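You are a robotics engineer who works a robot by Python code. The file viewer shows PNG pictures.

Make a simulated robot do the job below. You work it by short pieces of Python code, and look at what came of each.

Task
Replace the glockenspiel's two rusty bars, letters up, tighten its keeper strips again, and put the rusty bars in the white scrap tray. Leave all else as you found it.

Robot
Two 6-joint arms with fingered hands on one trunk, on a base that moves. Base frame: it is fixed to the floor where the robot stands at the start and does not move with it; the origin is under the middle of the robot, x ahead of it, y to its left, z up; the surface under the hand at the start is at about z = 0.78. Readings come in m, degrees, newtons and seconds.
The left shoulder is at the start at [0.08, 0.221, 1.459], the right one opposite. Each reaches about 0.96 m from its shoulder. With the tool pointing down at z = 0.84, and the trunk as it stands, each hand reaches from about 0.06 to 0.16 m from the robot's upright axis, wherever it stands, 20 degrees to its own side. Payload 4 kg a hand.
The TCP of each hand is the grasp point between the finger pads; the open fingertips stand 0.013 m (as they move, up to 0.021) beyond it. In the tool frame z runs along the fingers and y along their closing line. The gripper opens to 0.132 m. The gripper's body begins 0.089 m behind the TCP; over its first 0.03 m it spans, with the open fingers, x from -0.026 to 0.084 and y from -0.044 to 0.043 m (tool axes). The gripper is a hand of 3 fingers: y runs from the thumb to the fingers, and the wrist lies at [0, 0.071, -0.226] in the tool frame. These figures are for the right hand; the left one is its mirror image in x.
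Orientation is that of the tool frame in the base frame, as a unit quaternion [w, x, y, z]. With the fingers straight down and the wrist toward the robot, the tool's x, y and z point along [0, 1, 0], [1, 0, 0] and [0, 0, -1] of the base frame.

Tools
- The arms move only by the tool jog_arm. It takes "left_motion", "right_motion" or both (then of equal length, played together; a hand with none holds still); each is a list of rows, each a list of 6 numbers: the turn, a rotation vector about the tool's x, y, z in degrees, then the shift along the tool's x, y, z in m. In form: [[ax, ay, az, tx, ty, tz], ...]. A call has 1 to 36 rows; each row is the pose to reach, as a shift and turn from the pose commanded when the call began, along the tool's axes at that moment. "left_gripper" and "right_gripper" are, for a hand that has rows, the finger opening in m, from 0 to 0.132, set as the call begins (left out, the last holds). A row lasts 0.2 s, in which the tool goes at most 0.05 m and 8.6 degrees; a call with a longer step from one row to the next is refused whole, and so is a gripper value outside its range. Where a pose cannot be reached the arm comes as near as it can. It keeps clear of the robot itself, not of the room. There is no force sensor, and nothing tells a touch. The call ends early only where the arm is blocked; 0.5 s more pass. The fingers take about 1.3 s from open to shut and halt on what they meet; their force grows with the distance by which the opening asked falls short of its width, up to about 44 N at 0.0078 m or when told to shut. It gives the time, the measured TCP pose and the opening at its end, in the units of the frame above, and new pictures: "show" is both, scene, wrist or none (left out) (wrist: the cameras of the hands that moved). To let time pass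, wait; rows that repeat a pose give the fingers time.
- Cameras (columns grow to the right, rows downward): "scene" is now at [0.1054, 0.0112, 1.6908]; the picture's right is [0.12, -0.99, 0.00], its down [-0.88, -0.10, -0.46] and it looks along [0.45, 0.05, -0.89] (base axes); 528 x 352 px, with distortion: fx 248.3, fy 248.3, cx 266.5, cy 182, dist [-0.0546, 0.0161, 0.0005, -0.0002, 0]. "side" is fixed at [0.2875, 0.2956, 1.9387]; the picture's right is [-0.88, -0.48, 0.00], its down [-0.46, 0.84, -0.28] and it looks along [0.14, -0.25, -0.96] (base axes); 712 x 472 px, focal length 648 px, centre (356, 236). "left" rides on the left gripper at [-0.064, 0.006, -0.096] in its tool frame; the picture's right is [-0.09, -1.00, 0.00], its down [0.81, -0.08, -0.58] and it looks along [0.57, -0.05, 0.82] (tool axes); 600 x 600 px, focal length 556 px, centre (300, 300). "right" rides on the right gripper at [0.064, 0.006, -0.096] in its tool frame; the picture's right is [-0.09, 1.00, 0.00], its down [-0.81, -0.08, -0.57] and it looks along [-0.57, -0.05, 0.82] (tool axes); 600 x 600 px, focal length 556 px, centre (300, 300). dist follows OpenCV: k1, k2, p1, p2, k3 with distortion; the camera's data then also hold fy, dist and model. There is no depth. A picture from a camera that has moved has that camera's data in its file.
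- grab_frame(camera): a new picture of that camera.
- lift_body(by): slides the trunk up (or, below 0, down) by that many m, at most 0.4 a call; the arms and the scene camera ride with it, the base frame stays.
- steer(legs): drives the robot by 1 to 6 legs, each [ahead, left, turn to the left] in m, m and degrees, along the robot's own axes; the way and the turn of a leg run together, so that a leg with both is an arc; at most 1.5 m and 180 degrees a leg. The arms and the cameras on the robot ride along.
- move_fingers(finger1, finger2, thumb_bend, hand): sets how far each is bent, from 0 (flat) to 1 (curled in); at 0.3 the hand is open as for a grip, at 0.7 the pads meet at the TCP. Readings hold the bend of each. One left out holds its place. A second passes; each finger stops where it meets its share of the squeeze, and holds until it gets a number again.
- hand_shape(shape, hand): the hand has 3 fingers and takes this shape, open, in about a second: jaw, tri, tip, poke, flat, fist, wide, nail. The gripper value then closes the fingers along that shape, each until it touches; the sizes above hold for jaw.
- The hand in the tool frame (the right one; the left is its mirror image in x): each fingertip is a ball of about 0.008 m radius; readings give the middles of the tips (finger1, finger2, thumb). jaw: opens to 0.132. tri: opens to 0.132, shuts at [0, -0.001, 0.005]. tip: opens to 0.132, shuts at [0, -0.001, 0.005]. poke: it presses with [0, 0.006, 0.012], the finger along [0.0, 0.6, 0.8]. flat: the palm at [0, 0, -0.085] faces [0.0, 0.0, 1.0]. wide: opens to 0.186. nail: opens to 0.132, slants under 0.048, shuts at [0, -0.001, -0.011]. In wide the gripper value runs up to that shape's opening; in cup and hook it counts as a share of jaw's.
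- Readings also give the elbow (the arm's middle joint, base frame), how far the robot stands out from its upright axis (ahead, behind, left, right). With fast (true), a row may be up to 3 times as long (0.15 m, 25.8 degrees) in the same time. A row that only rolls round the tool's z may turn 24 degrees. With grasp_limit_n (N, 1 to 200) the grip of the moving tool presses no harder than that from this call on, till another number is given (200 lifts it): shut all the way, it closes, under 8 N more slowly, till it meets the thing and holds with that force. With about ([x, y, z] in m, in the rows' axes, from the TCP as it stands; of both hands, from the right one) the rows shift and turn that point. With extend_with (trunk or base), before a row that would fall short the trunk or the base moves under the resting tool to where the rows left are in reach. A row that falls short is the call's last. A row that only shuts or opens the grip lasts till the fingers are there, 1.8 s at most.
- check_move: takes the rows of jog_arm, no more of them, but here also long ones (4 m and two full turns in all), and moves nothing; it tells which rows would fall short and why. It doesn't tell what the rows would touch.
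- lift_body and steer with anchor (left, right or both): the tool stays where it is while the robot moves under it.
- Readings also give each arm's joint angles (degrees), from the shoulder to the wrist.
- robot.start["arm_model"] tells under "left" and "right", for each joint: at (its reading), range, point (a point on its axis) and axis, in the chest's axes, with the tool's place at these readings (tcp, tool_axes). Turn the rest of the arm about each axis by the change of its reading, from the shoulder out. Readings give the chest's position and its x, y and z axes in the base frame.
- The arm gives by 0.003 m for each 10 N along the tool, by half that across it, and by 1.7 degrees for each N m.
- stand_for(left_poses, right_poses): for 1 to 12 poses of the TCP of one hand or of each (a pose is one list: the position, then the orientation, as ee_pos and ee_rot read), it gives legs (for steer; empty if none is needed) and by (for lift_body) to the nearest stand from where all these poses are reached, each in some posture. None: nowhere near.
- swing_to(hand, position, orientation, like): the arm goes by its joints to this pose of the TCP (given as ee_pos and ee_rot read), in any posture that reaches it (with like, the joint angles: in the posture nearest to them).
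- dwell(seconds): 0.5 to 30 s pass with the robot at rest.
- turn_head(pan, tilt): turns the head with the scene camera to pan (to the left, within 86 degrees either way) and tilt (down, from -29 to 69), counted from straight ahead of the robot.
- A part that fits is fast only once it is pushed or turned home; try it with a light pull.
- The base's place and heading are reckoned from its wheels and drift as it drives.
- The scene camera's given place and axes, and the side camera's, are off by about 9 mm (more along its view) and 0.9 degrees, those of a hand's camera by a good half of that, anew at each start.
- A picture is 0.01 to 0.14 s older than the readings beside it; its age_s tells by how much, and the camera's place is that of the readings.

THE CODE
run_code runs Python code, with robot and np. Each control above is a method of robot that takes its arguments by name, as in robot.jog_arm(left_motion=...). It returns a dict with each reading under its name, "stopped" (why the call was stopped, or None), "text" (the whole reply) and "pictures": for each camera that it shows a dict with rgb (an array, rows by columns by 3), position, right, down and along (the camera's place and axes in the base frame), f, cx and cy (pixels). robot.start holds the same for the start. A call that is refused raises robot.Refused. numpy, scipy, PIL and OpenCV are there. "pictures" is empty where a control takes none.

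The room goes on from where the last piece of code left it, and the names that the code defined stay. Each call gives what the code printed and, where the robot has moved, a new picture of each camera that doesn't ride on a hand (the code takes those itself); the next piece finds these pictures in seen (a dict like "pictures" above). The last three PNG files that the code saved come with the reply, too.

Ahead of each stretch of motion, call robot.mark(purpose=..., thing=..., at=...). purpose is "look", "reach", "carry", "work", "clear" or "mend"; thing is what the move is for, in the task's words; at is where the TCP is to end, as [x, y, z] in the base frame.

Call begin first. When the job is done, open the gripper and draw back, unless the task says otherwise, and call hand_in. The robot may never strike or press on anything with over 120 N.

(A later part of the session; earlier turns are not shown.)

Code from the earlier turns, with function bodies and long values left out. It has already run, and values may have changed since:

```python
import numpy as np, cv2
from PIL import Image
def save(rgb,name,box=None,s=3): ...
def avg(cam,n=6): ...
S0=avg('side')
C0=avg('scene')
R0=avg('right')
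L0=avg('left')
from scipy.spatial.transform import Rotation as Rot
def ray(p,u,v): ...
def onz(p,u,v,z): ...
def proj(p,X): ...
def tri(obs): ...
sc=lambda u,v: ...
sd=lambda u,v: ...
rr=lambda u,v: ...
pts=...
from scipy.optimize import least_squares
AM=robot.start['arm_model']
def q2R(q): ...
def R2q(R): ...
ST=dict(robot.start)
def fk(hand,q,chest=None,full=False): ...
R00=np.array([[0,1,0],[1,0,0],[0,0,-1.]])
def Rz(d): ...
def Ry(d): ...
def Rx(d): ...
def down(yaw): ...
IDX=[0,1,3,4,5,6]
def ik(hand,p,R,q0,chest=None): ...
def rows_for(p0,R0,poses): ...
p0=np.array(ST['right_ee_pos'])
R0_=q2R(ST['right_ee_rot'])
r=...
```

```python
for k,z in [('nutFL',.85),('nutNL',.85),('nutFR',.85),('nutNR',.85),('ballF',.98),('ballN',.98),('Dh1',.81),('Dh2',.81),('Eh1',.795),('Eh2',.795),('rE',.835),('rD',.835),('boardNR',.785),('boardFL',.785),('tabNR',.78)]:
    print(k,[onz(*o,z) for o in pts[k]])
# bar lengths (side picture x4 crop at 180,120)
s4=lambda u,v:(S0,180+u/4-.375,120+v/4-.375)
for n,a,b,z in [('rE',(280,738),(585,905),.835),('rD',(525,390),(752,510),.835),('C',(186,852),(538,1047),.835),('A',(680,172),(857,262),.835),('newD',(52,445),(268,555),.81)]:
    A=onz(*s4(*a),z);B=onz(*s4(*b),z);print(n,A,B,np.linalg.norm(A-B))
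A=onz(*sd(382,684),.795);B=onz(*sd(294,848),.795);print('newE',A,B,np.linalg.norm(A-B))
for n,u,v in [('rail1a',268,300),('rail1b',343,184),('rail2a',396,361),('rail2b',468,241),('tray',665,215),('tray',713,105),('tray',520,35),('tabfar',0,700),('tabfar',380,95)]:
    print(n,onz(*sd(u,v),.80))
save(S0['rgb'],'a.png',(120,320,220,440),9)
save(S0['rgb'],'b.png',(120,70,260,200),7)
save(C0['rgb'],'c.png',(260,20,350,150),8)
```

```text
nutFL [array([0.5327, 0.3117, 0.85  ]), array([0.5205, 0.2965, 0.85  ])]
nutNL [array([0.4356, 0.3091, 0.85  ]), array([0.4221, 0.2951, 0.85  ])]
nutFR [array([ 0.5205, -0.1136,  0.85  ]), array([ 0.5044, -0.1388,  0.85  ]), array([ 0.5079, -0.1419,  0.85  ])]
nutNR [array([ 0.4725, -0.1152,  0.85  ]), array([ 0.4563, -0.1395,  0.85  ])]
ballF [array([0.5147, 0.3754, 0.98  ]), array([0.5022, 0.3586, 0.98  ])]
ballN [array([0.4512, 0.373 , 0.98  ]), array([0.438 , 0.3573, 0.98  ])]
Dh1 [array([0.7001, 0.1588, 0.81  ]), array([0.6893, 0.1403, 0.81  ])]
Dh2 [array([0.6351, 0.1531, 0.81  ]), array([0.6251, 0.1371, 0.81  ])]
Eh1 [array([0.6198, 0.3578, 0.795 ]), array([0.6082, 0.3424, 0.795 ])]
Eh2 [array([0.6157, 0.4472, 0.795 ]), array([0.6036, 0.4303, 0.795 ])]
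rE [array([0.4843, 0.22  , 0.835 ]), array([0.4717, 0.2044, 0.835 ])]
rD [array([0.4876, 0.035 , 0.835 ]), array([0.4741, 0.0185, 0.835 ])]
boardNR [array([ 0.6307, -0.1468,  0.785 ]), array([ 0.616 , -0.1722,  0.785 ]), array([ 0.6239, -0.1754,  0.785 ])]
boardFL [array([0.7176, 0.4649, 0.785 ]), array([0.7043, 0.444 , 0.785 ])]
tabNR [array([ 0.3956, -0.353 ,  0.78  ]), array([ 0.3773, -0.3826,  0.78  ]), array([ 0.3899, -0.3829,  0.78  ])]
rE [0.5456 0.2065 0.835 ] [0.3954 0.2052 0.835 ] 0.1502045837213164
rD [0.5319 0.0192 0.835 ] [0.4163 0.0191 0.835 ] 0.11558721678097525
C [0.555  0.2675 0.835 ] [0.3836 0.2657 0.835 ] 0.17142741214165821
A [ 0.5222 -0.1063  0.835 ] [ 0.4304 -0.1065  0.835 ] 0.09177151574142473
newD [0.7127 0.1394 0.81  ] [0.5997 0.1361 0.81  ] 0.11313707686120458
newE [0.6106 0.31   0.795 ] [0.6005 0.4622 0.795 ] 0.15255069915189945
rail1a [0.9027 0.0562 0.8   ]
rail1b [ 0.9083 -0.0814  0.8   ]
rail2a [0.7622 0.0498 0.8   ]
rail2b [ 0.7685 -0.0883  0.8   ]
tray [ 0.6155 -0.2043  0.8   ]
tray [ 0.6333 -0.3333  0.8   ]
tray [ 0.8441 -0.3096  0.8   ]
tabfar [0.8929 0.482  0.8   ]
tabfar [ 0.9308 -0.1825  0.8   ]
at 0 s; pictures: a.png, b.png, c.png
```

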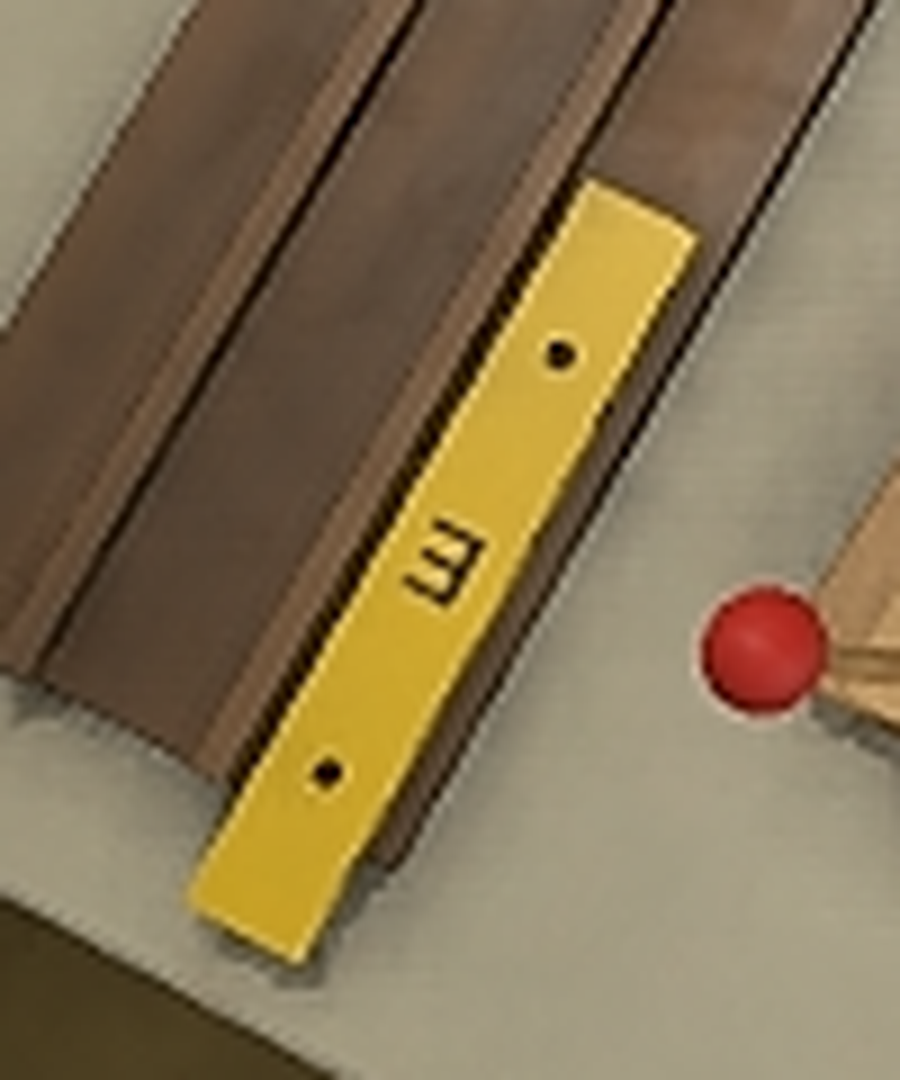

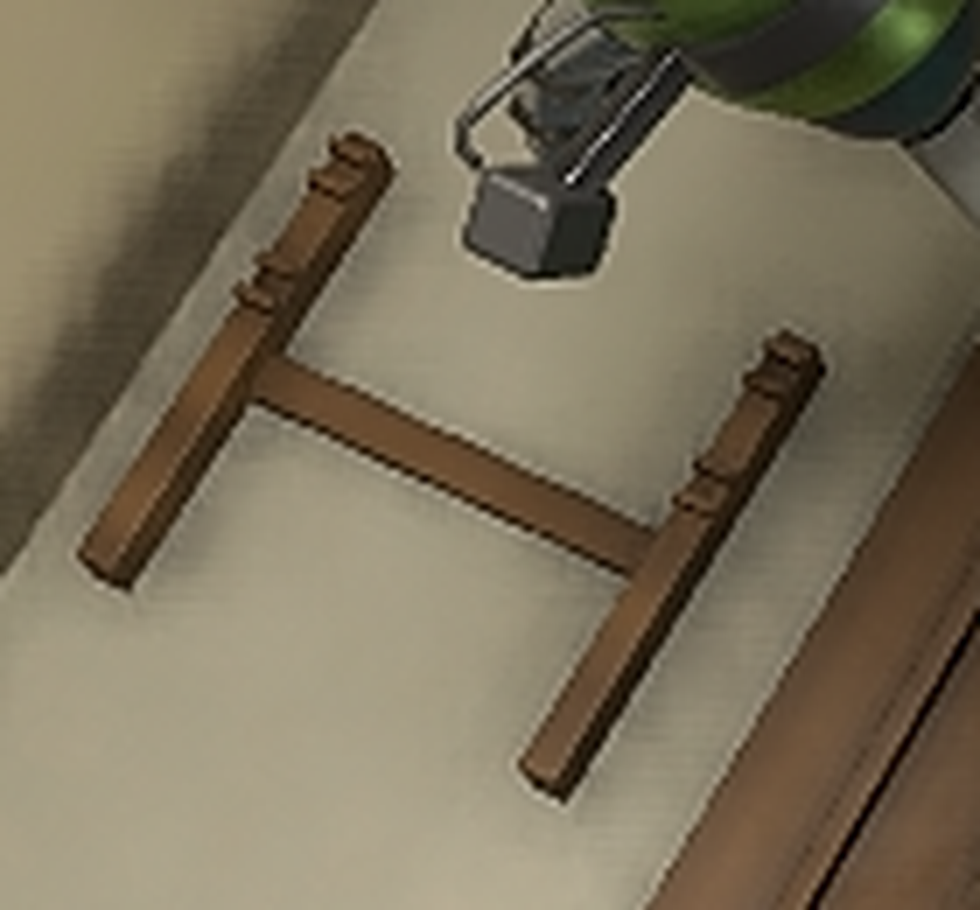

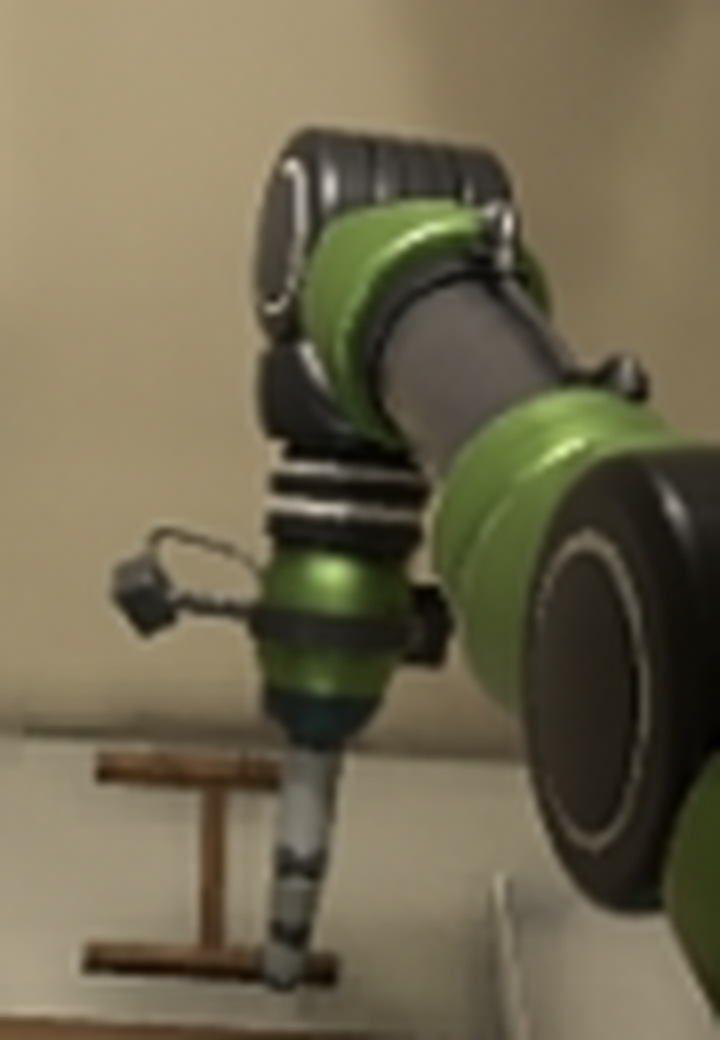

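```python
from scipy.spatial.transform import Slerp
import pickle
cmd={}
def upd(r):
    for k,v in r.items():
        if k not in('pictures','text'): ST[k]=v
    if r.get('stopped'): print('STOPPED:',r['stopped'])
    return r
def meas(h): return np.array(ST[h+'_ee_pos'],float),q2R(ST[h+'_ee_rot'])
def yawof(R): return np.degrees(np.arctan2(R[1,1],R[0,1]))
def stat(hs=('left','right')):
    for h in hs:
        p,R=meas(h); print(h,'p',p,'yaw %.1f'%yawof(R),'z',R[:,2],'w',ST[h+'_grip_width'],'bend',ST[h+'_bend'],'q',ST[h+'_joint angles'])
        if h in cmd: print('    meas-cmd mm',np.round((p-cmd[h][0])*1000,1),'deg',np.round(np.degrees(Rot.from_matrix(R@cmd[h][1].T).as_rotvec()),1))
    print('t',ST['time'],'chest',ST['chest position'],'base',ST['robot x, y, heading'])
robot.mark(purpose='reach',thing='thumb nuts of the keeper strips',at=[0.505,-0.14,0.93])
r=upd(robot.lift_body(by=0.12)); print(r['text'])
for h in('left','right'): cmd[h]=meas(h)
```

```text
time: 2.5
left_ee_pos: [0.5294, 0.6836, 1.1457]
left_ee_rot: [0.001, 0.707, 0.708, -0.003]
left_grip_width: 0.1321
left_shape: jaw
left_bend: [0.3, 0.3, 0.3]
left_fingertips: [[-0.0122, 0.0734, 0.0047], [0.0121, 0.074, 0.0048], [0.0005, -0.0751, 0.0043]]
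left_joint angles: [41.8, 66.0, 0.0, 16.4, -27.4, -112.0, -45.4]
left_elbow: [0.3455, 0.4581, 1.4581]
right_ee_pos: [0.6821, -0.0435, 1.1467]
right_ee_rot: [0.0, 0.707, 0.707, -0.002]
right_grip_width: 0.1319
right_shape: jaw
right_bend: [0.3, 0.3, 0.3]
right_fingertips: [[0.0119, 0.0735, 0.0047], [-0.0127, 0.0735, 0.0049], [-0.0002, -0.0742, 0.0036]]
right_joint angles: [-14.8, 71.8, 0.0, 4.1, 10.3, -114.6, 15.8]
right_elbow: [0.4359, -0.1283, 1.4967]
trunk travel left (down, up): [-0.829, 0.011]
robot x, y, heading: [0.0001, -0.0014, -0.0]
stands out: [0.815, 0.29, 0.74, 0.305]
chest position: [0.0056, 0.003, 1.5761]
chest axes: [[1.0, 0.0, -0.004], [0.0, 1.0, -0.002], [0.004, 0.002, 1.0]]
head pan, tilt: [6.6, 62.7]
at 2 s; pictures: scene, side
```

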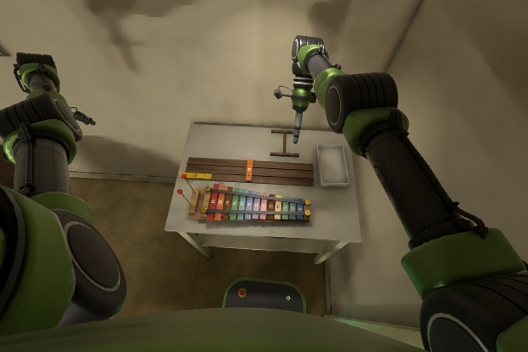

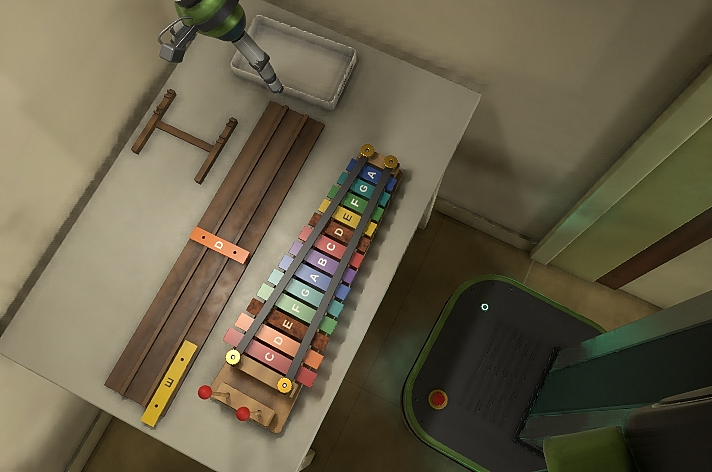

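```python
LOG=[]
def snap(cam,n=2,tag=''):
    p=avg(cam,n); p['tag']=tag; p['cam']=cam
    if cam in('left','right'): p['tcp']=meas(cam); p['tips']=np.array(ST[cam+'_fingertips']); p['cmd']=cmd[cam]
    LOG.append(p); return p
def jpath(h,p,R,seed=None,n=60):
    q0=np.array(ST[h+'_joint angles']); 
    q1,e=ik(h,np.array(p),R,seed if seed is not None else [q0[0],20,0,70,q0[4],-90,q0[6]])
    print(h,'goal q',np.round(q1),round(e,2))
    P0,A0=fk(h,q0); dp=cmd[h][0]-P0; dr=Rot.from_matrix(cmd[h][1]@A0.T).as_rotvec()
    out=[]
    for s in np.linspace(0,1,n):
        P_,A=fk(h,q0+(q1-q0)*s); out.append((P_+dp*(1-s),Rot.from_rotvec(dr*(1-s)).as_matrix()@A))
    out[-1]=(np.array(p,float),R)
    return out
def lin(a,b,n=30):
    rv=Rot.from_matrix(b[1]@a[1].T).as_rotvec()
    return [(np.array(a[0])+(np.array(b[0])-a[0])*s,Rot.from_rotvec(rv*s).as_matrix()@a[1]) for s in np.linspace(0,1,n)]
def cost(path,dl,da):
    c=[0]
    for a,b in zip(path[:-1],path[1:]):
        c.append(c[-1]+max(np.linalg.norm(b[0]-a[0])/dl,np.degrees(Rot.from_matrix(b[1]@a[1].T).magnitude())/da,1e-9))
    return np.array(c)
def resamp(path,dl=.04,da=7.5,n=None):
    c=cost(path,dl,da); n=n or max(1,int(np.ceil(c[-1]-1e-6)))
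    s=np.linspace(0,c[-1],n+1)[1:]; s[-1]=c[-1]
    Ps=np.array([p for p,_ in path]); sl=Slerp(c,Rot.from_matrix([R for _,R in path]))
    return [(np.array([np.interp(t,c,Ps[:,i]) for i in range(3)]),sl(t).as_matrix()) for t in s]
def chk(**ps):
    r=robot.check_move(**{h+'_motion':rows_for(*cmd[h],ps[h]) for h in ps}); print(r['text']); return r
def jog(left=None,right=None,lg=None,rg=None,**kw):
    ps={h:v for h,v in(('left',left),('right',right)) if v is not None}
    n=max(len(v) for v in ps.values())
    a={}
    for h in ps:
        ps[h]=list(ps[h])+[ps[h][-1]]*(n-len(ps[h])); a[h+'_motion']=[[float(x) for x in r] for r in rows_for(*cmd[h],ps[h])]
    if lg is not None:a['left_gripper']=lg
    if rg is not None:a['right_gripper']=rg
    r=upd(robot.jog_arm(**a,**kw))
    for h in ps: cmd[h]=(np.array(ps[h][-1][0],float),ps[h][-1][1])
    if r.get('stopped') or 'short' in r['text']: print(r['text'])
    return r
pl=jpath('left',[0.45,0.29,1.05],down(-100),seed=[0,20,0,70,-40,-90,-90]); pr=jpath('right',[0.505,-0.14,0.95],down(-100),seed=[0,20,0,70,40,-90,90])
n=int(np.ceil(max(cost(pl,.04,7.5)[-1],cost(pr,.04,7.5)[-1])));print(n)
pl=resamp(pl,n=n);pr=resamp(pr,n=n)
for a,b in zip(pl,pr): print(a[0],round(yawof(a[1])),a[1][:,2],'|',b[0],round(yawof(b[1])),b[1][:,2])
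chk(left=pl,right=pr)
```

```text
left goal q [  -0.   -2.    0.  111.  -40.  -98. -110.] 0.0
right goal q [ -2.   5.   0.  86.  39. -84. 100.] 0.0
14
[0.5507 0.6581 1.1262] -7 [ 0.0204 -0.0149 -0.9997] | [ 0.6893 -0.0532  1.1189] -7 [ 0.0415 -0.0249 -0.9988]
[0.5684 0.6293 1.1076] -14 [ 0.0393 -0.0263 -0.9989] | [ 0.6927 -0.0635  1.0929] -14 [ 0.077  -0.0481 -0.9959]
[0.5817 0.5983 1.0904] -21 [ 0.0532 -0.0386 -0.9978] | [ 0.6924 -0.0741  1.0687] -21 [ 0.1034 -0.0714 -0.9921]
[0.5904 0.5658 1.075 ] -28 [ 0.0621 -0.0508 -0.9968] | [ 0.6884 -0.0848  1.0465] -28 [ 0.121  -0.0932 -0.9883]
[0.5944 0.5325 1.0615] -35 [ 0.0663 -0.062  -0.9959] | [ 0.681  -0.0952  1.0263] -35 [ 0.1303 -0.1123 -0.9851]
[0.5937 0.4991 1.0501] -43 [ 0.0661 -0.0712 -0.9953] | [ 0.6704 -0.1051  1.0081] -43 [ 0.1319 -0.1276 -0.983 ]
[0.5885 0.4661 1.0409] -50 [ 0.0623 -0.0776 -0.995 ] | [ 0.6568 -0.1142  0.992 ] -50 [ 0.1267 -0.1377 -0.9823]
[0.579  0.4342 1.034 ] -57 [ 0.0553 -0.0804 -0.9952] | [ 0.6405 -0.1223  0.9783] -57 [ 0.1158 -0.1416 -0.9831]
[0.5654 0.4037 1.0297] -64 [ 0.0462 -0.0792 -0.9958] | [ 0.6219 -0.1291  0.9668] -65 [ 0.1003 -0.1385 -0.9853]
[0.548  0.3753 1.0279] -71 [ 0.0357 -0.0733 -0.9967] | [ 0.6012 -0.1345  0.9579] -72 [ 0.0815 -0.1276 -0.9885]
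[0.5274 0.3493 1.0289] -79 [ 0.0249 -0.0626 -0.9977] | [ 0.5788 -0.1383  0.9516] -79 [ 0.0608 -0.1084 -0.9922]
[0.5038 0.3263 1.0329] -86 [ 0.0146 -0.0467 -0.9988] | [ 0.555  -0.1406  0.9481] -86 [ 0.0395 -0.0807 -0.996 ]
[0.4778 0.3064 1.0399] -93 [ 0.006  -0.0258 -0.9996] | [ 0.5303 -0.1411  0.9475] -93 [ 0.0188 -0.0445 -0.9988]
[0.45 0.29 1.05] -100 [ 0. -0. -1.] | [ 0.505 -0.14   0.95 ] -100 [-0. -0. -1.]
right hand would fall short: row 4, 5, 6, 7, 8, 9, 10, 11, 12, 13, 14 (row 4: joint 3 at its end (1 is at the shoulder); short by 0.024 m and 7.0 degrees; another posture of the arm reaches the last pose; with extend_with the robot looks for a place from which the rows are in reach)
left fingertips at the last pose, as now bent (base frame): [[0.422, 0.216, 1.046], [0.445, 0.212, 1.046], [0.46, 0.361, 1.048]]
right fingertips at the last pose, as now bent (base frame): [[0.5, -0.216, 0.947], [0.476, -0.212, 0.947], [0.514, -0.067, 0.948]]
at 2 s; pictures: scene, side
```

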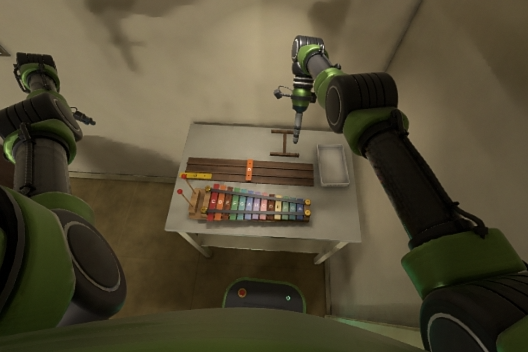

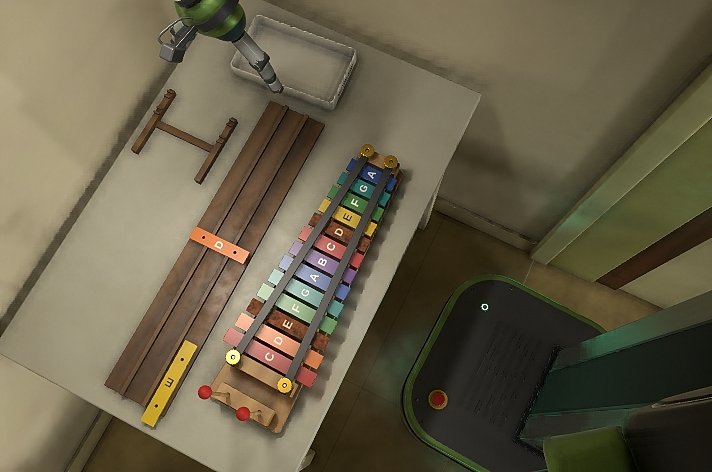

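```python
robot.mark(purpose='reach',thing='right thumb nuts',at=[0.505,-0.14,0.95])
r=upd(robot.swing_to(hand='right',position=[0.505,-0.14,0.95],orientation=R2q(down(-100)),like=[-2,5,0,86,39,-84,100]))
cmd['right']=(np.array([0.505,-0.14,0.95]),down(-100))
robot.mark(purpose='reach',thing='left thumb nuts',at=[0.45,0.29,1.05])
jog(left=pl,lg=0.04)
stat()
R1=snap('right');L1=snap('left');S1=snap('side');C1=snap('scene')
save(R1['rgb'],'a.png',None,1.7);save(L1['rgb'],'b.png',None,1.7)
```

```text
left p [0.4487 0.2871 1.051 ] yaw -100.0 z [ 0.0023  0.0038 -1.    ] w 0.039 bend [0.58, 0.58, 0.58] q [-0.8, -3.0, 0.0, 112.3, -40.2, -98.7, -109.2]
    meas-cmd mm [-1.3 -2.9  1. ] deg [ 0.2 -0.1  0. ]
right p [ 0.506  -0.1408  0.9496] yaw -99.8 z [ 0.0002  0.002  -1.    ] w 0.1319 bend [0.3, 0.3, 0.3] q [-1.4, 4.7, 0.0, 86.6, 39.5, -83.9, 99.4]
    meas-cmd mm [ 1.  -0.8 -0.4] deg [ 0.1 -0.   0.2]
t 9.7 chest [0.0031, 0.0005, 1.5765] base [0.0001, -0.0014, -0.0]
at 10 s; pictures: scene, side, a.png, b.png
```

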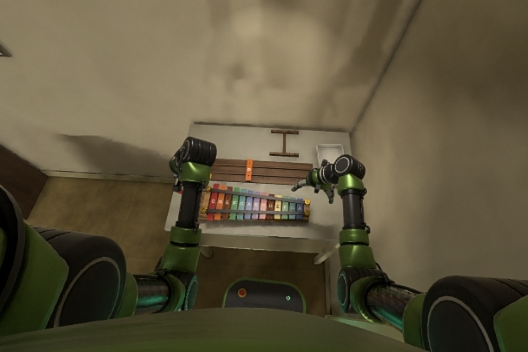

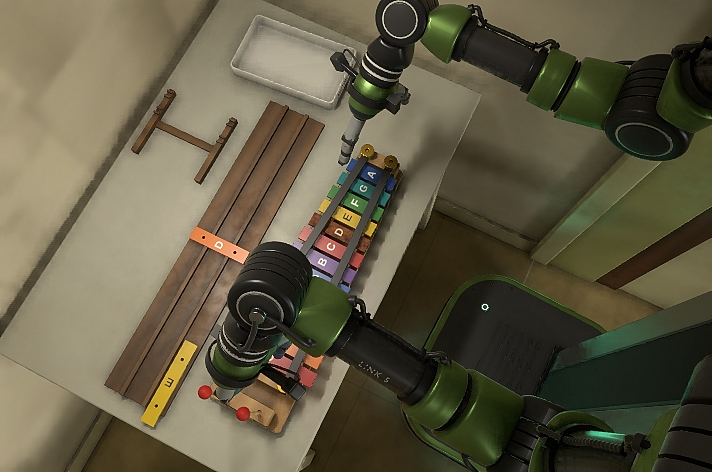

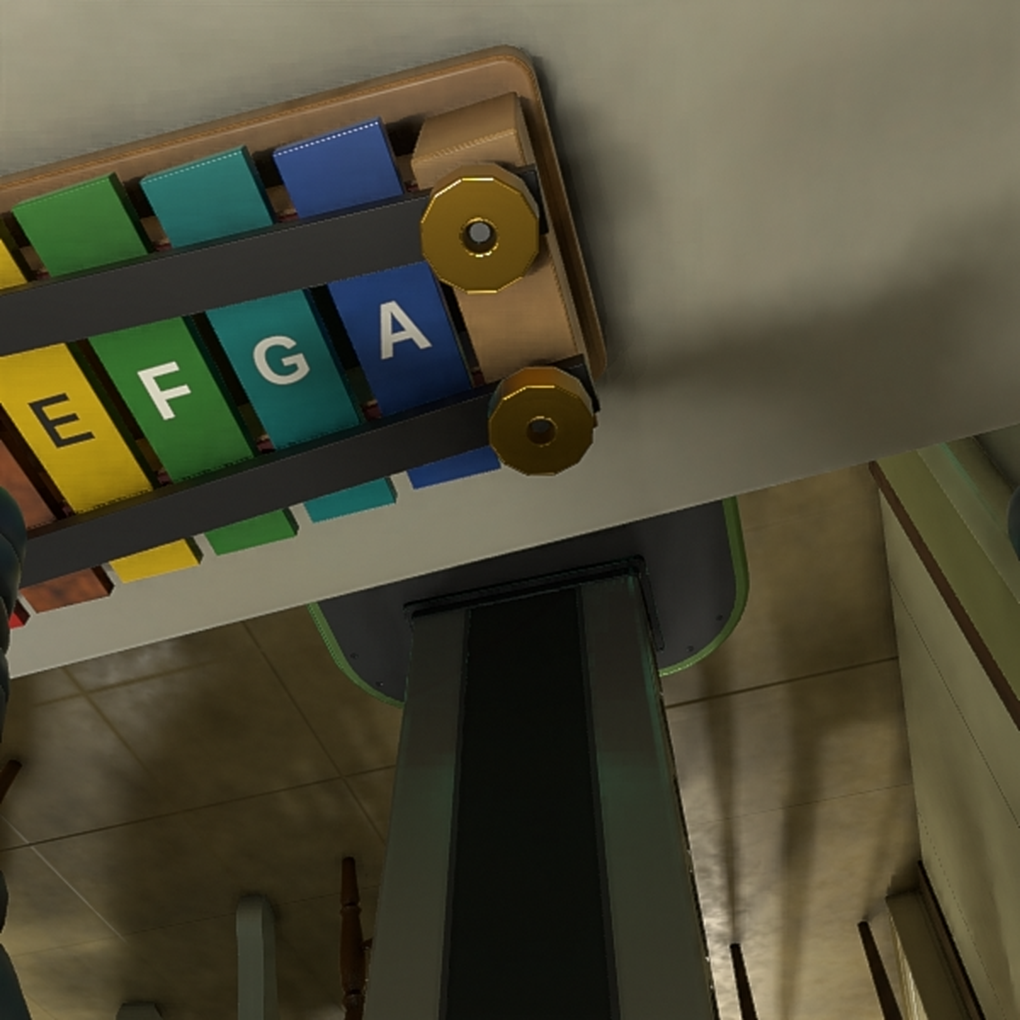

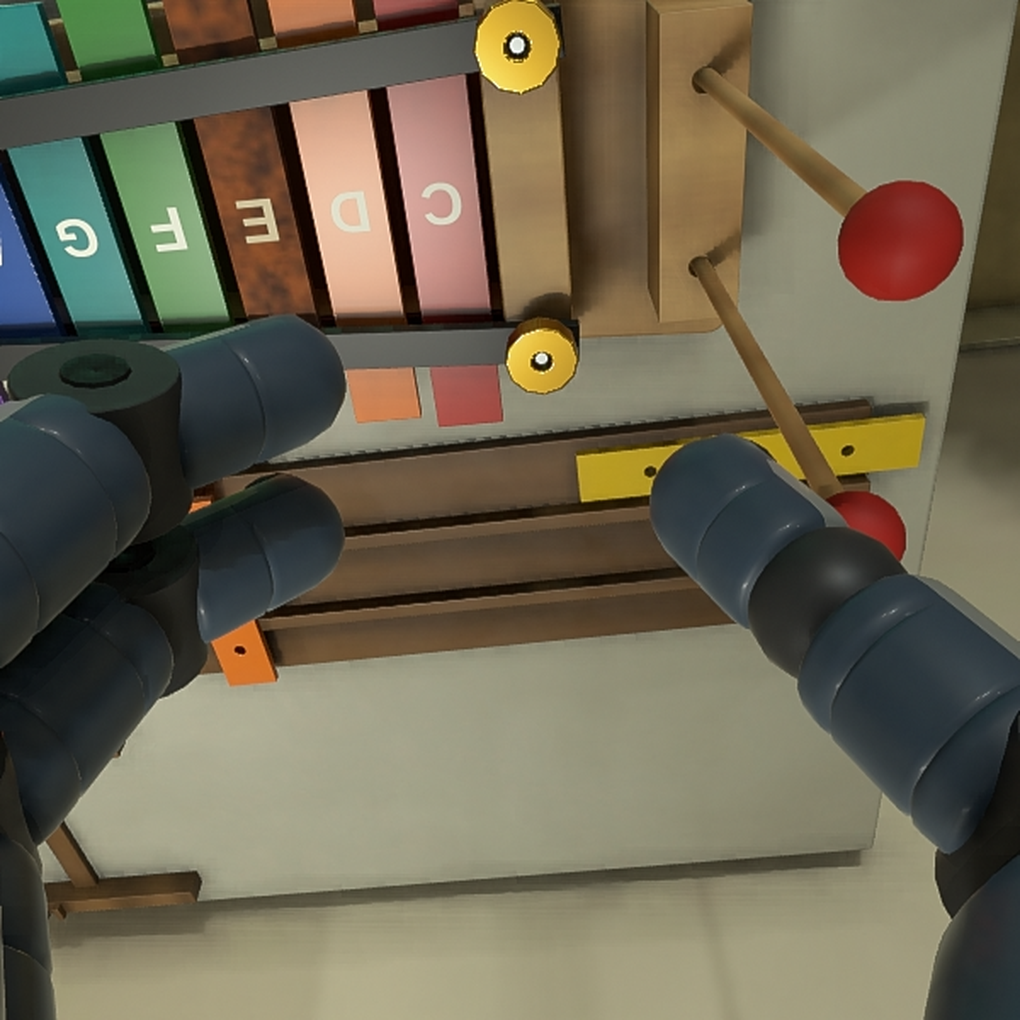

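```python
from PIL import ImageDraw
def zoom(p,box,name,s=None,marks=(),grid=10,gamma=1.0):
    rgb=p['rgb'] if isinstance(p,dict) else p
    if gamma!=1: rgb=(255*(rgb/255.)**gamma).astype(np.uint8)
    x0,y0,x1,y1=[int(b) for b in box]; s=s or max(1,int(1100/max(x1-x0,y1-y0)))
    im=Image.fromarray(rgb).crop((x0,y0,x1,y1)).resize((int((x1-x0)*s),int((y1-y0)*s)),Image.BICUBIC); d=ImageDraw.Draw(im)
    if grid:
        for x in range(-(-x0//grid)*grid,x1,grid):
            X=(x-x0+.5)*s; d.line([X,0,X,8],fill=(0,255,255)); d.text((X+2,8),str(x),fill=(0,255,255))
        for y in range(-(-y0//grid)*grid,y1,grid):
            Y=(y-y0+.5)*s; d.line([0,Y,8,Y],fill=(0,255,255)); d.text((10,Y-5),str(y),fill=(0,255,255))
    for m in marks:
        X=(m[0]-x0+.5)*s;Y=(m[1]-y0+.5)*s; c=m[2] if len(m)>2 else (255,0,255)
        d.ellipse([X-2,Y-2,X+2,Y+2],fill=c)
    if name: im.save(name)
    return im
zoom(R1,(150,20,370,300),'a.png',s=5,grid=20,gamma=.7)
zoom(L1,(200,0,460,260),'b.png',s=5,grid=20)
zoom(L1,(320,210,600,380),'c.png',s=5,grid=20)
```

```text
at 10 s; pictures: a.png, b.png, c.png
```

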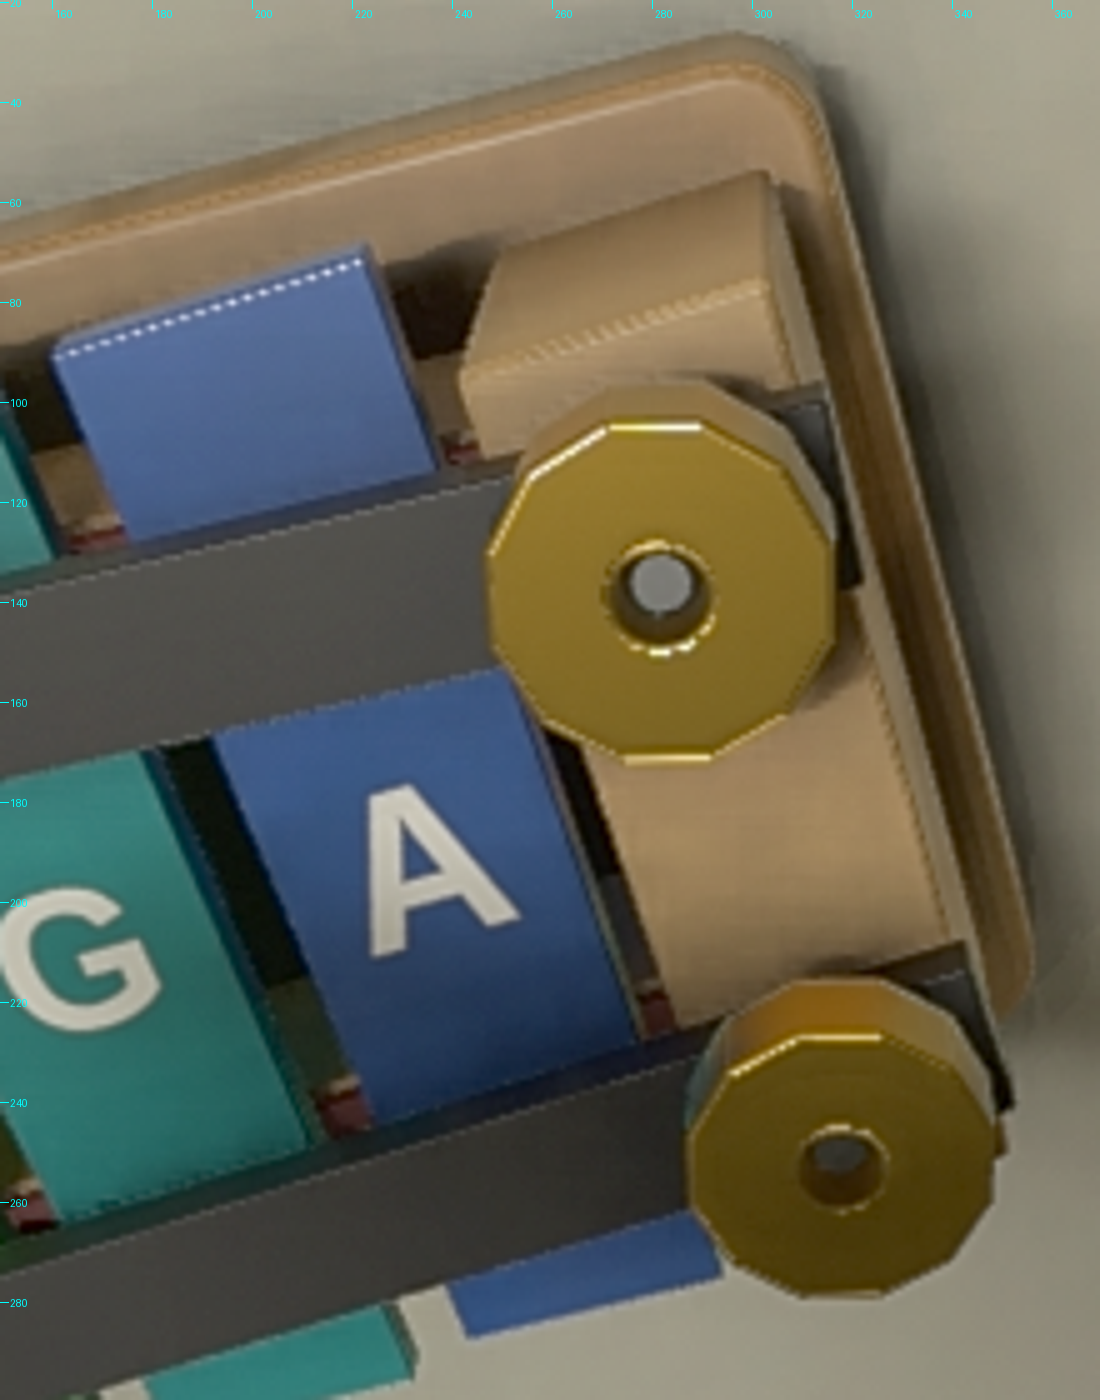

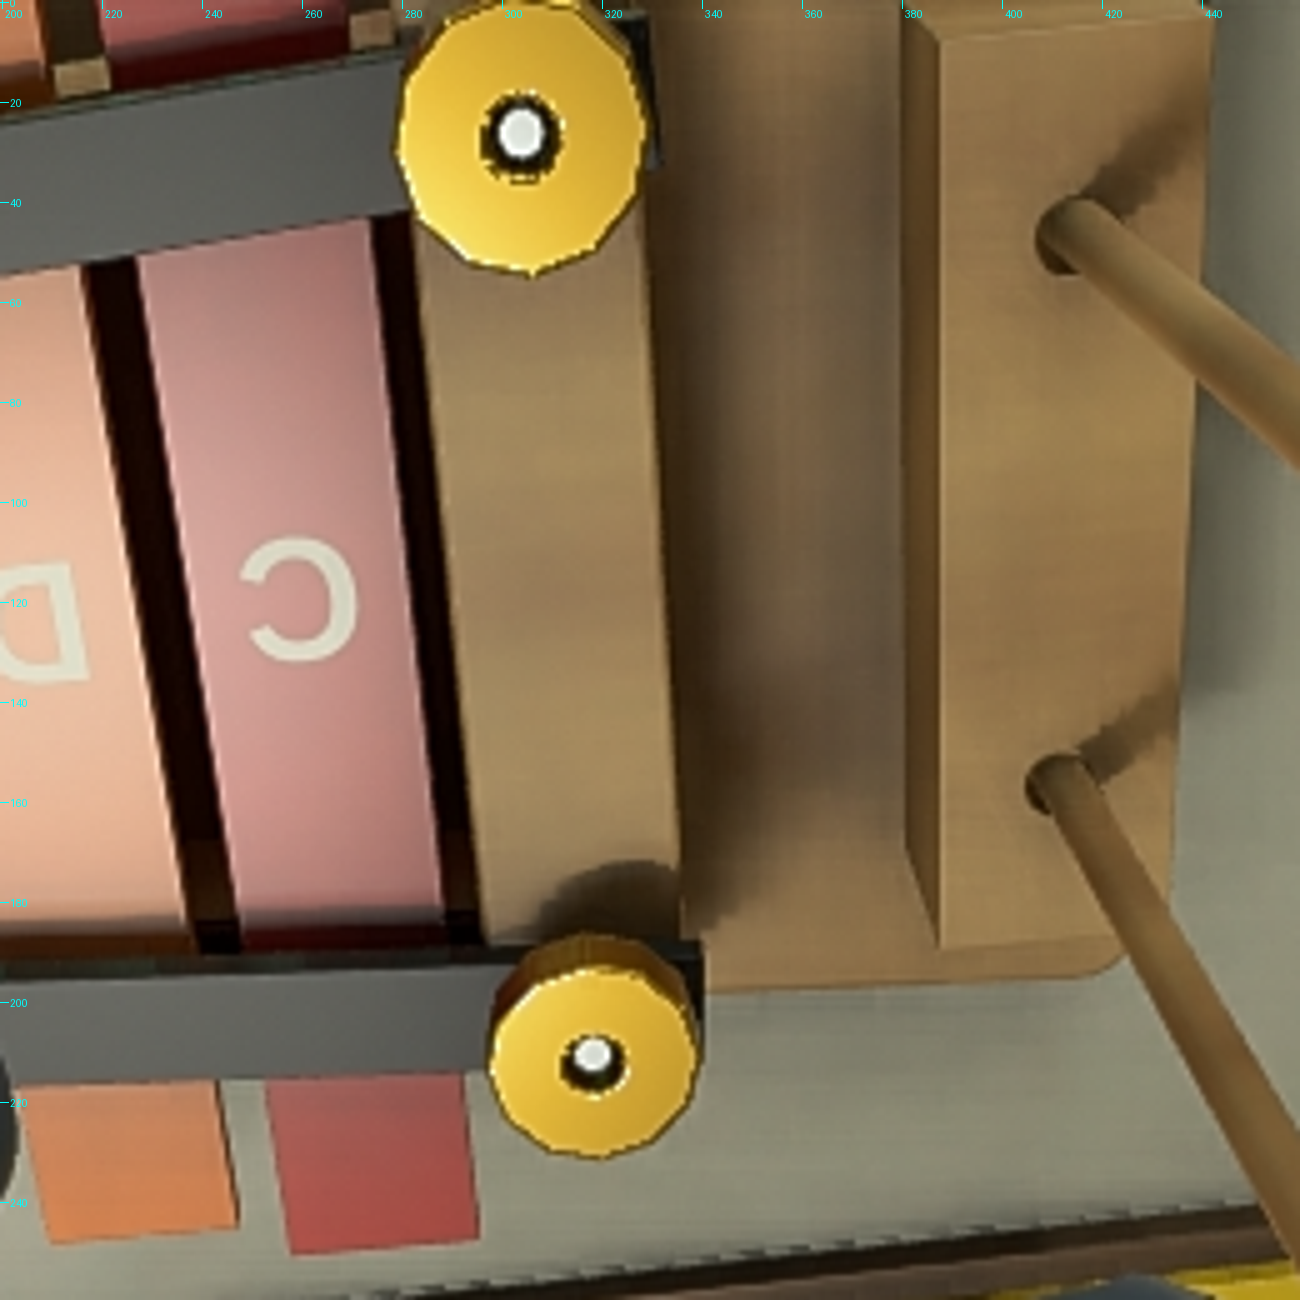

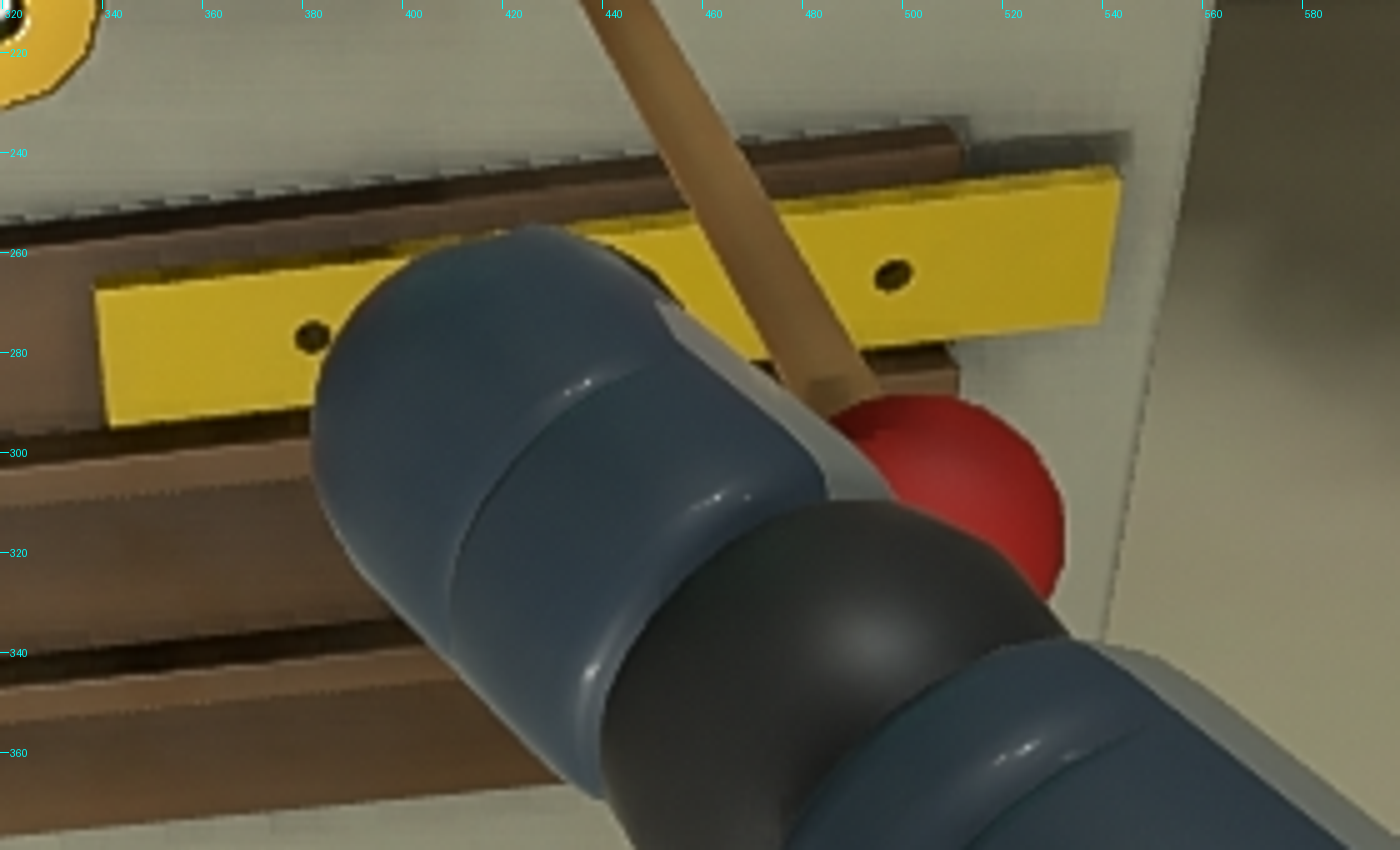

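```python
R0['cam']='right';L0['cam']='left';S0['cam']='side';C0['cam']='scene'
for p,h in((R0,'right'),(L0,'left')): p['tcp']=(np.array(robot.start[h+'_ee_pos']),q2R(robot.start[h+'_ee_rot']))
OBS=[]
def add(p,x0,y0,s,d,sig=0.6):
    for k,(X,Y) in d.items(): OBS.append((k,p,x0+X/s-.5,y0+Y/s-.5,sig))
add(R1,150,20,5,dict(nutFR=(661,595),nutNR=(842,1167),Afp=(55,356),Afm=(365,258),blkm=(762,285),blkp=(462,375),Anp=(467,1338),Anm=(722,1276)))
add(R0,0,160,7,dict(nutFR=(146,853),Afp=(338,236),Afm=(437,502),blkp=(347,600),blkm=(440,826)))
add(R0,0,0,1.6,dict(boardNR=(379,412),tabNR=(44,740)),1.)
add(L1,200,0,5,dict(nutNL=(521,135),nutFL=(594,1061),Cfp=(480,1239),holeN=(1072,236),holeF=(1060,783),hNm=(940,42),hFm=(941,948),hNp=(1213,18)))
add(L1,320,210,5,dict(Eh1=(313,337),Eh2=(893,275),Enm=(95,291),Efm=(107,428),Enp=(1119,179),Efp=(1101,322)))
add(L1,0,0,1.7,dict(ballN=(900,240),Dh1=(239.5,650),ballF=(857,536)),1.)
add(S0,210,330,9,dict(nutFL=(206,243),nutNL=(671,497),ballN=(297,755),hFm=(122,466),hNm=(583,733),hNp=(515,865),Cfp=(117,88),holeN=(443,737),holeF=(165,580)))
add(S0,340,130,12,dict(nutFR=(327,243),nutNR=(611,380),Afm=(152,338),Afp=(72,470),Anm=(682,600),Anp=(603,735)))
add(S0,120,320,9,dict(Eh1=(560,354),Eh2=(327,772),Efm=(588,178),Enm=(698,237),Efp=(187,905),Enp=(298,962),ballF=(765,650)))
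add(S0,80,0,3,dict(Dh1=(371,712),Dh2=(464,758),boardNR=(734,375)))
add(S0,0,0,2,dict(tabNR=(962,187)),1.)
add(C0,140,90,5,dict(nutFL=(311,428),nutNL=(284,543),nutFR=(862,500),nutNR=(862,559),ballF=(170,350),ballN=(146,432),Dh1=(542,298),Dh2=(537,363),Eh1=(297,364),Eh2=(194,358),boardNR=(893,419),tabNR=(1158,722)),.7)
CAL={c:np.zeros(6) for c in('left','right','side','scene')}
def cal(p,c=None):
    c=CAL[p['cam']] if c is None else c
    A=np.array([p['right'],p['down'],p['along']],float).T
    U,_,Vt=np.linalg.svd(A);A=U@Vt
    q=dict(p); q['position']=np.array(p['position'])+A@c[:3]
    B=A@Rot.from_rotvec(c[3:]).as_matrix(); q['right'],q['down'],q['along']=B.T
    return q
TIP=[]  # (pic, point in tool frame, u, v, sig)
PRI=[]  # extra residual functions
PT={}
def ba(verbose=True):
    names=sorted({o[0] for o in OBS}); cams=list(CAL)
    for n in names:
        if n not in PT:
            ob=[(cal(o[1]),o[2],o[3]) for o in OBS if o[0]==n]
            PT[n]=tri(ob)[0] if len(ob)>1 else onz(*ob[0],.83)
    x0=np.r_[np.concatenate([CAL[c] for c in cams]),np.concatenate([PT[n] for n in names])]
    def f(x,show=False):
        C={c:x[6*i:6*i+6] for i,c in enumerate(cams)}; X={n:x[24+3*i:27+3*i] for i,n in enumerate(names)}
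        cache={};res=[]
        def cc(p):
            if id(p) not in cache: cache[id(p)]=cal(p,C[p['cam']])
            return cache[id(p)]
        for n,p,u,v,s in OBS:
            e=proj(cc(p),X[n])-[u,v]; res+=list(e/s)
            if show and np.abs(e).max()>1.5: print('  res',n,p['cam'],p.get('tag'),np.round(e,1))
        for p,t,u,v,s in TIP:
            e=proj(cc(p),p['tcp'][0]+p['tcp'][1]@t)-[u,v]; res+=list(e/s)
            if show: print('  tip',p['cam'],np.round(e,1))
        for c in cams:
            k=1 if c in('side','scene') else .55
            res+=list(C[c][:3]/(np.array([.005,.005,.008])*k))+list(C[c][3:]/np.radians(.55*k))
        for g in PRI: res+=list(np.atleast_1d(g(X)))
        return np.array(res)
    s=least_squares(f,x0,loss='soft_l1',x_scale=.01); f(s.x,verbose)
    for i,c in enumerate(cams): CAL[c]=s.x[6*i:6*i+6]
    for i,n in enumerate(names): PT[n]=s.x[24+3*i:27+3*i]
    if verbose:
        print('cost',s.cost)
        for c in cams: print(c,CAL[c][:3]*1000,np.degrees(CAL[c][3:]))
        for n in names: print(n,PT[n])
PRI+=[lambda X:(X['nutFL'][2]-X['nutFR'][2])/.001,lambda X:(X['nutNL'][2]-X['nutFL'][2])/.0005,lambda X:(X['nutNR'][2]-X['nutFR'][2])/.0005,lambda X:(X['tabNR'][2]-.78)/.01,lambda X:(X['Dh1'][2]-X['Dh2'][2])/.001]
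ba()
for p in(L1,):
    print(p['tips'])
    m=[]
    for q,col in((p,(255,0,0)),(cal(p),(0,255,0))):
        for t in p['tips']:
            X=p['tcp'][0]+p['tcp'][1]@t; c=proj(q,X); d=X-q['position']; d/=np.linalg.norm(d); a=np.cross(d,[0,0,1]);a/=np.linalg.norm(a);b=np.cross(d,a)
            m+=[(*proj(q,X+.008*(a*np.cos(k)+b*np.sin(k))),col) for k in np.linspace(0,6.28,24)]
    zoom(p,(80,160,500,400),'a.png',s=3,marks=m,grid=20)
```

```text
res hNp side None [-1.6 -0.5]
cost 14.20639146298435
left [-0.7926  0.2538 -1.6751] [ 0.0834  0.4602 -0.1279]
right [-0.8777 -1.8453 -1.5637] [ 0.1584 -0.1449  0.0916]
side [-0.7887  1.3012  6.0198] [ 0.2243 -0.2899  0.3219]
scene [  1.5895   0.3333 -16.9669] [-0.4375  1.0335  0.4259]
Afm [ 0.531  -0.1185  0.8295]
Afp [ 0.5308 -0.0939  0.8297]
Anm [ 0.4392 -0.1199  0.8291]
Anp [ 0.439  -0.0952  0.8293]
Cfp [0.5631 0.2788 0.8327]
Dh1 [0.7003 0.1368 0.8018]
Dh2 [0.6355 0.1345 0.8018]
Efm [0.6314 0.3092 0.7923]
Efp [0.6232 0.4602 0.7936]
Eh1 [0.618  0.3411 0.791 ]
Eh2 [0.6135 0.4281 0.7918]
Enm [0.6067 0.3083 0.7916]
Enp [0.5993 0.4593 0.7919]
ballF [0.5065 0.3564 0.9908]
ballN [0.4441 0.3558 0.9894]
blkm [ 0.5231 -0.1464  0.8355]
blkp [ 0.5228 -0.1237  0.8354]
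boardNR [ 0.6222 -0.1711  0.7851]
hFm [0.5238 0.337  0.84  ]
hNm [0.4298 0.3381 0.8203]
hNp [0.428  0.3638 0.8329]
holeF [0.5069 0.3514 0.834 ]
holeN [0.4477 0.3506 0.832 ]
nutFL [0.5282 0.2948 0.8545]
nutFR [ 0.5094 -0.1354  0.8546]
nutNL [0.4301 0.2932 0.8544]
nutNR [ 0.462  -0.1363  0.8546]
tabNR [ 0.3846 -0.3821  0.7758]
[[-0.0121  0.0282  0.0045]
 [ 0.0118  0.0275  0.0055]
 [-0.0001 -0.0297  0.004 ]]
at 10 s; pictures: a.png
```

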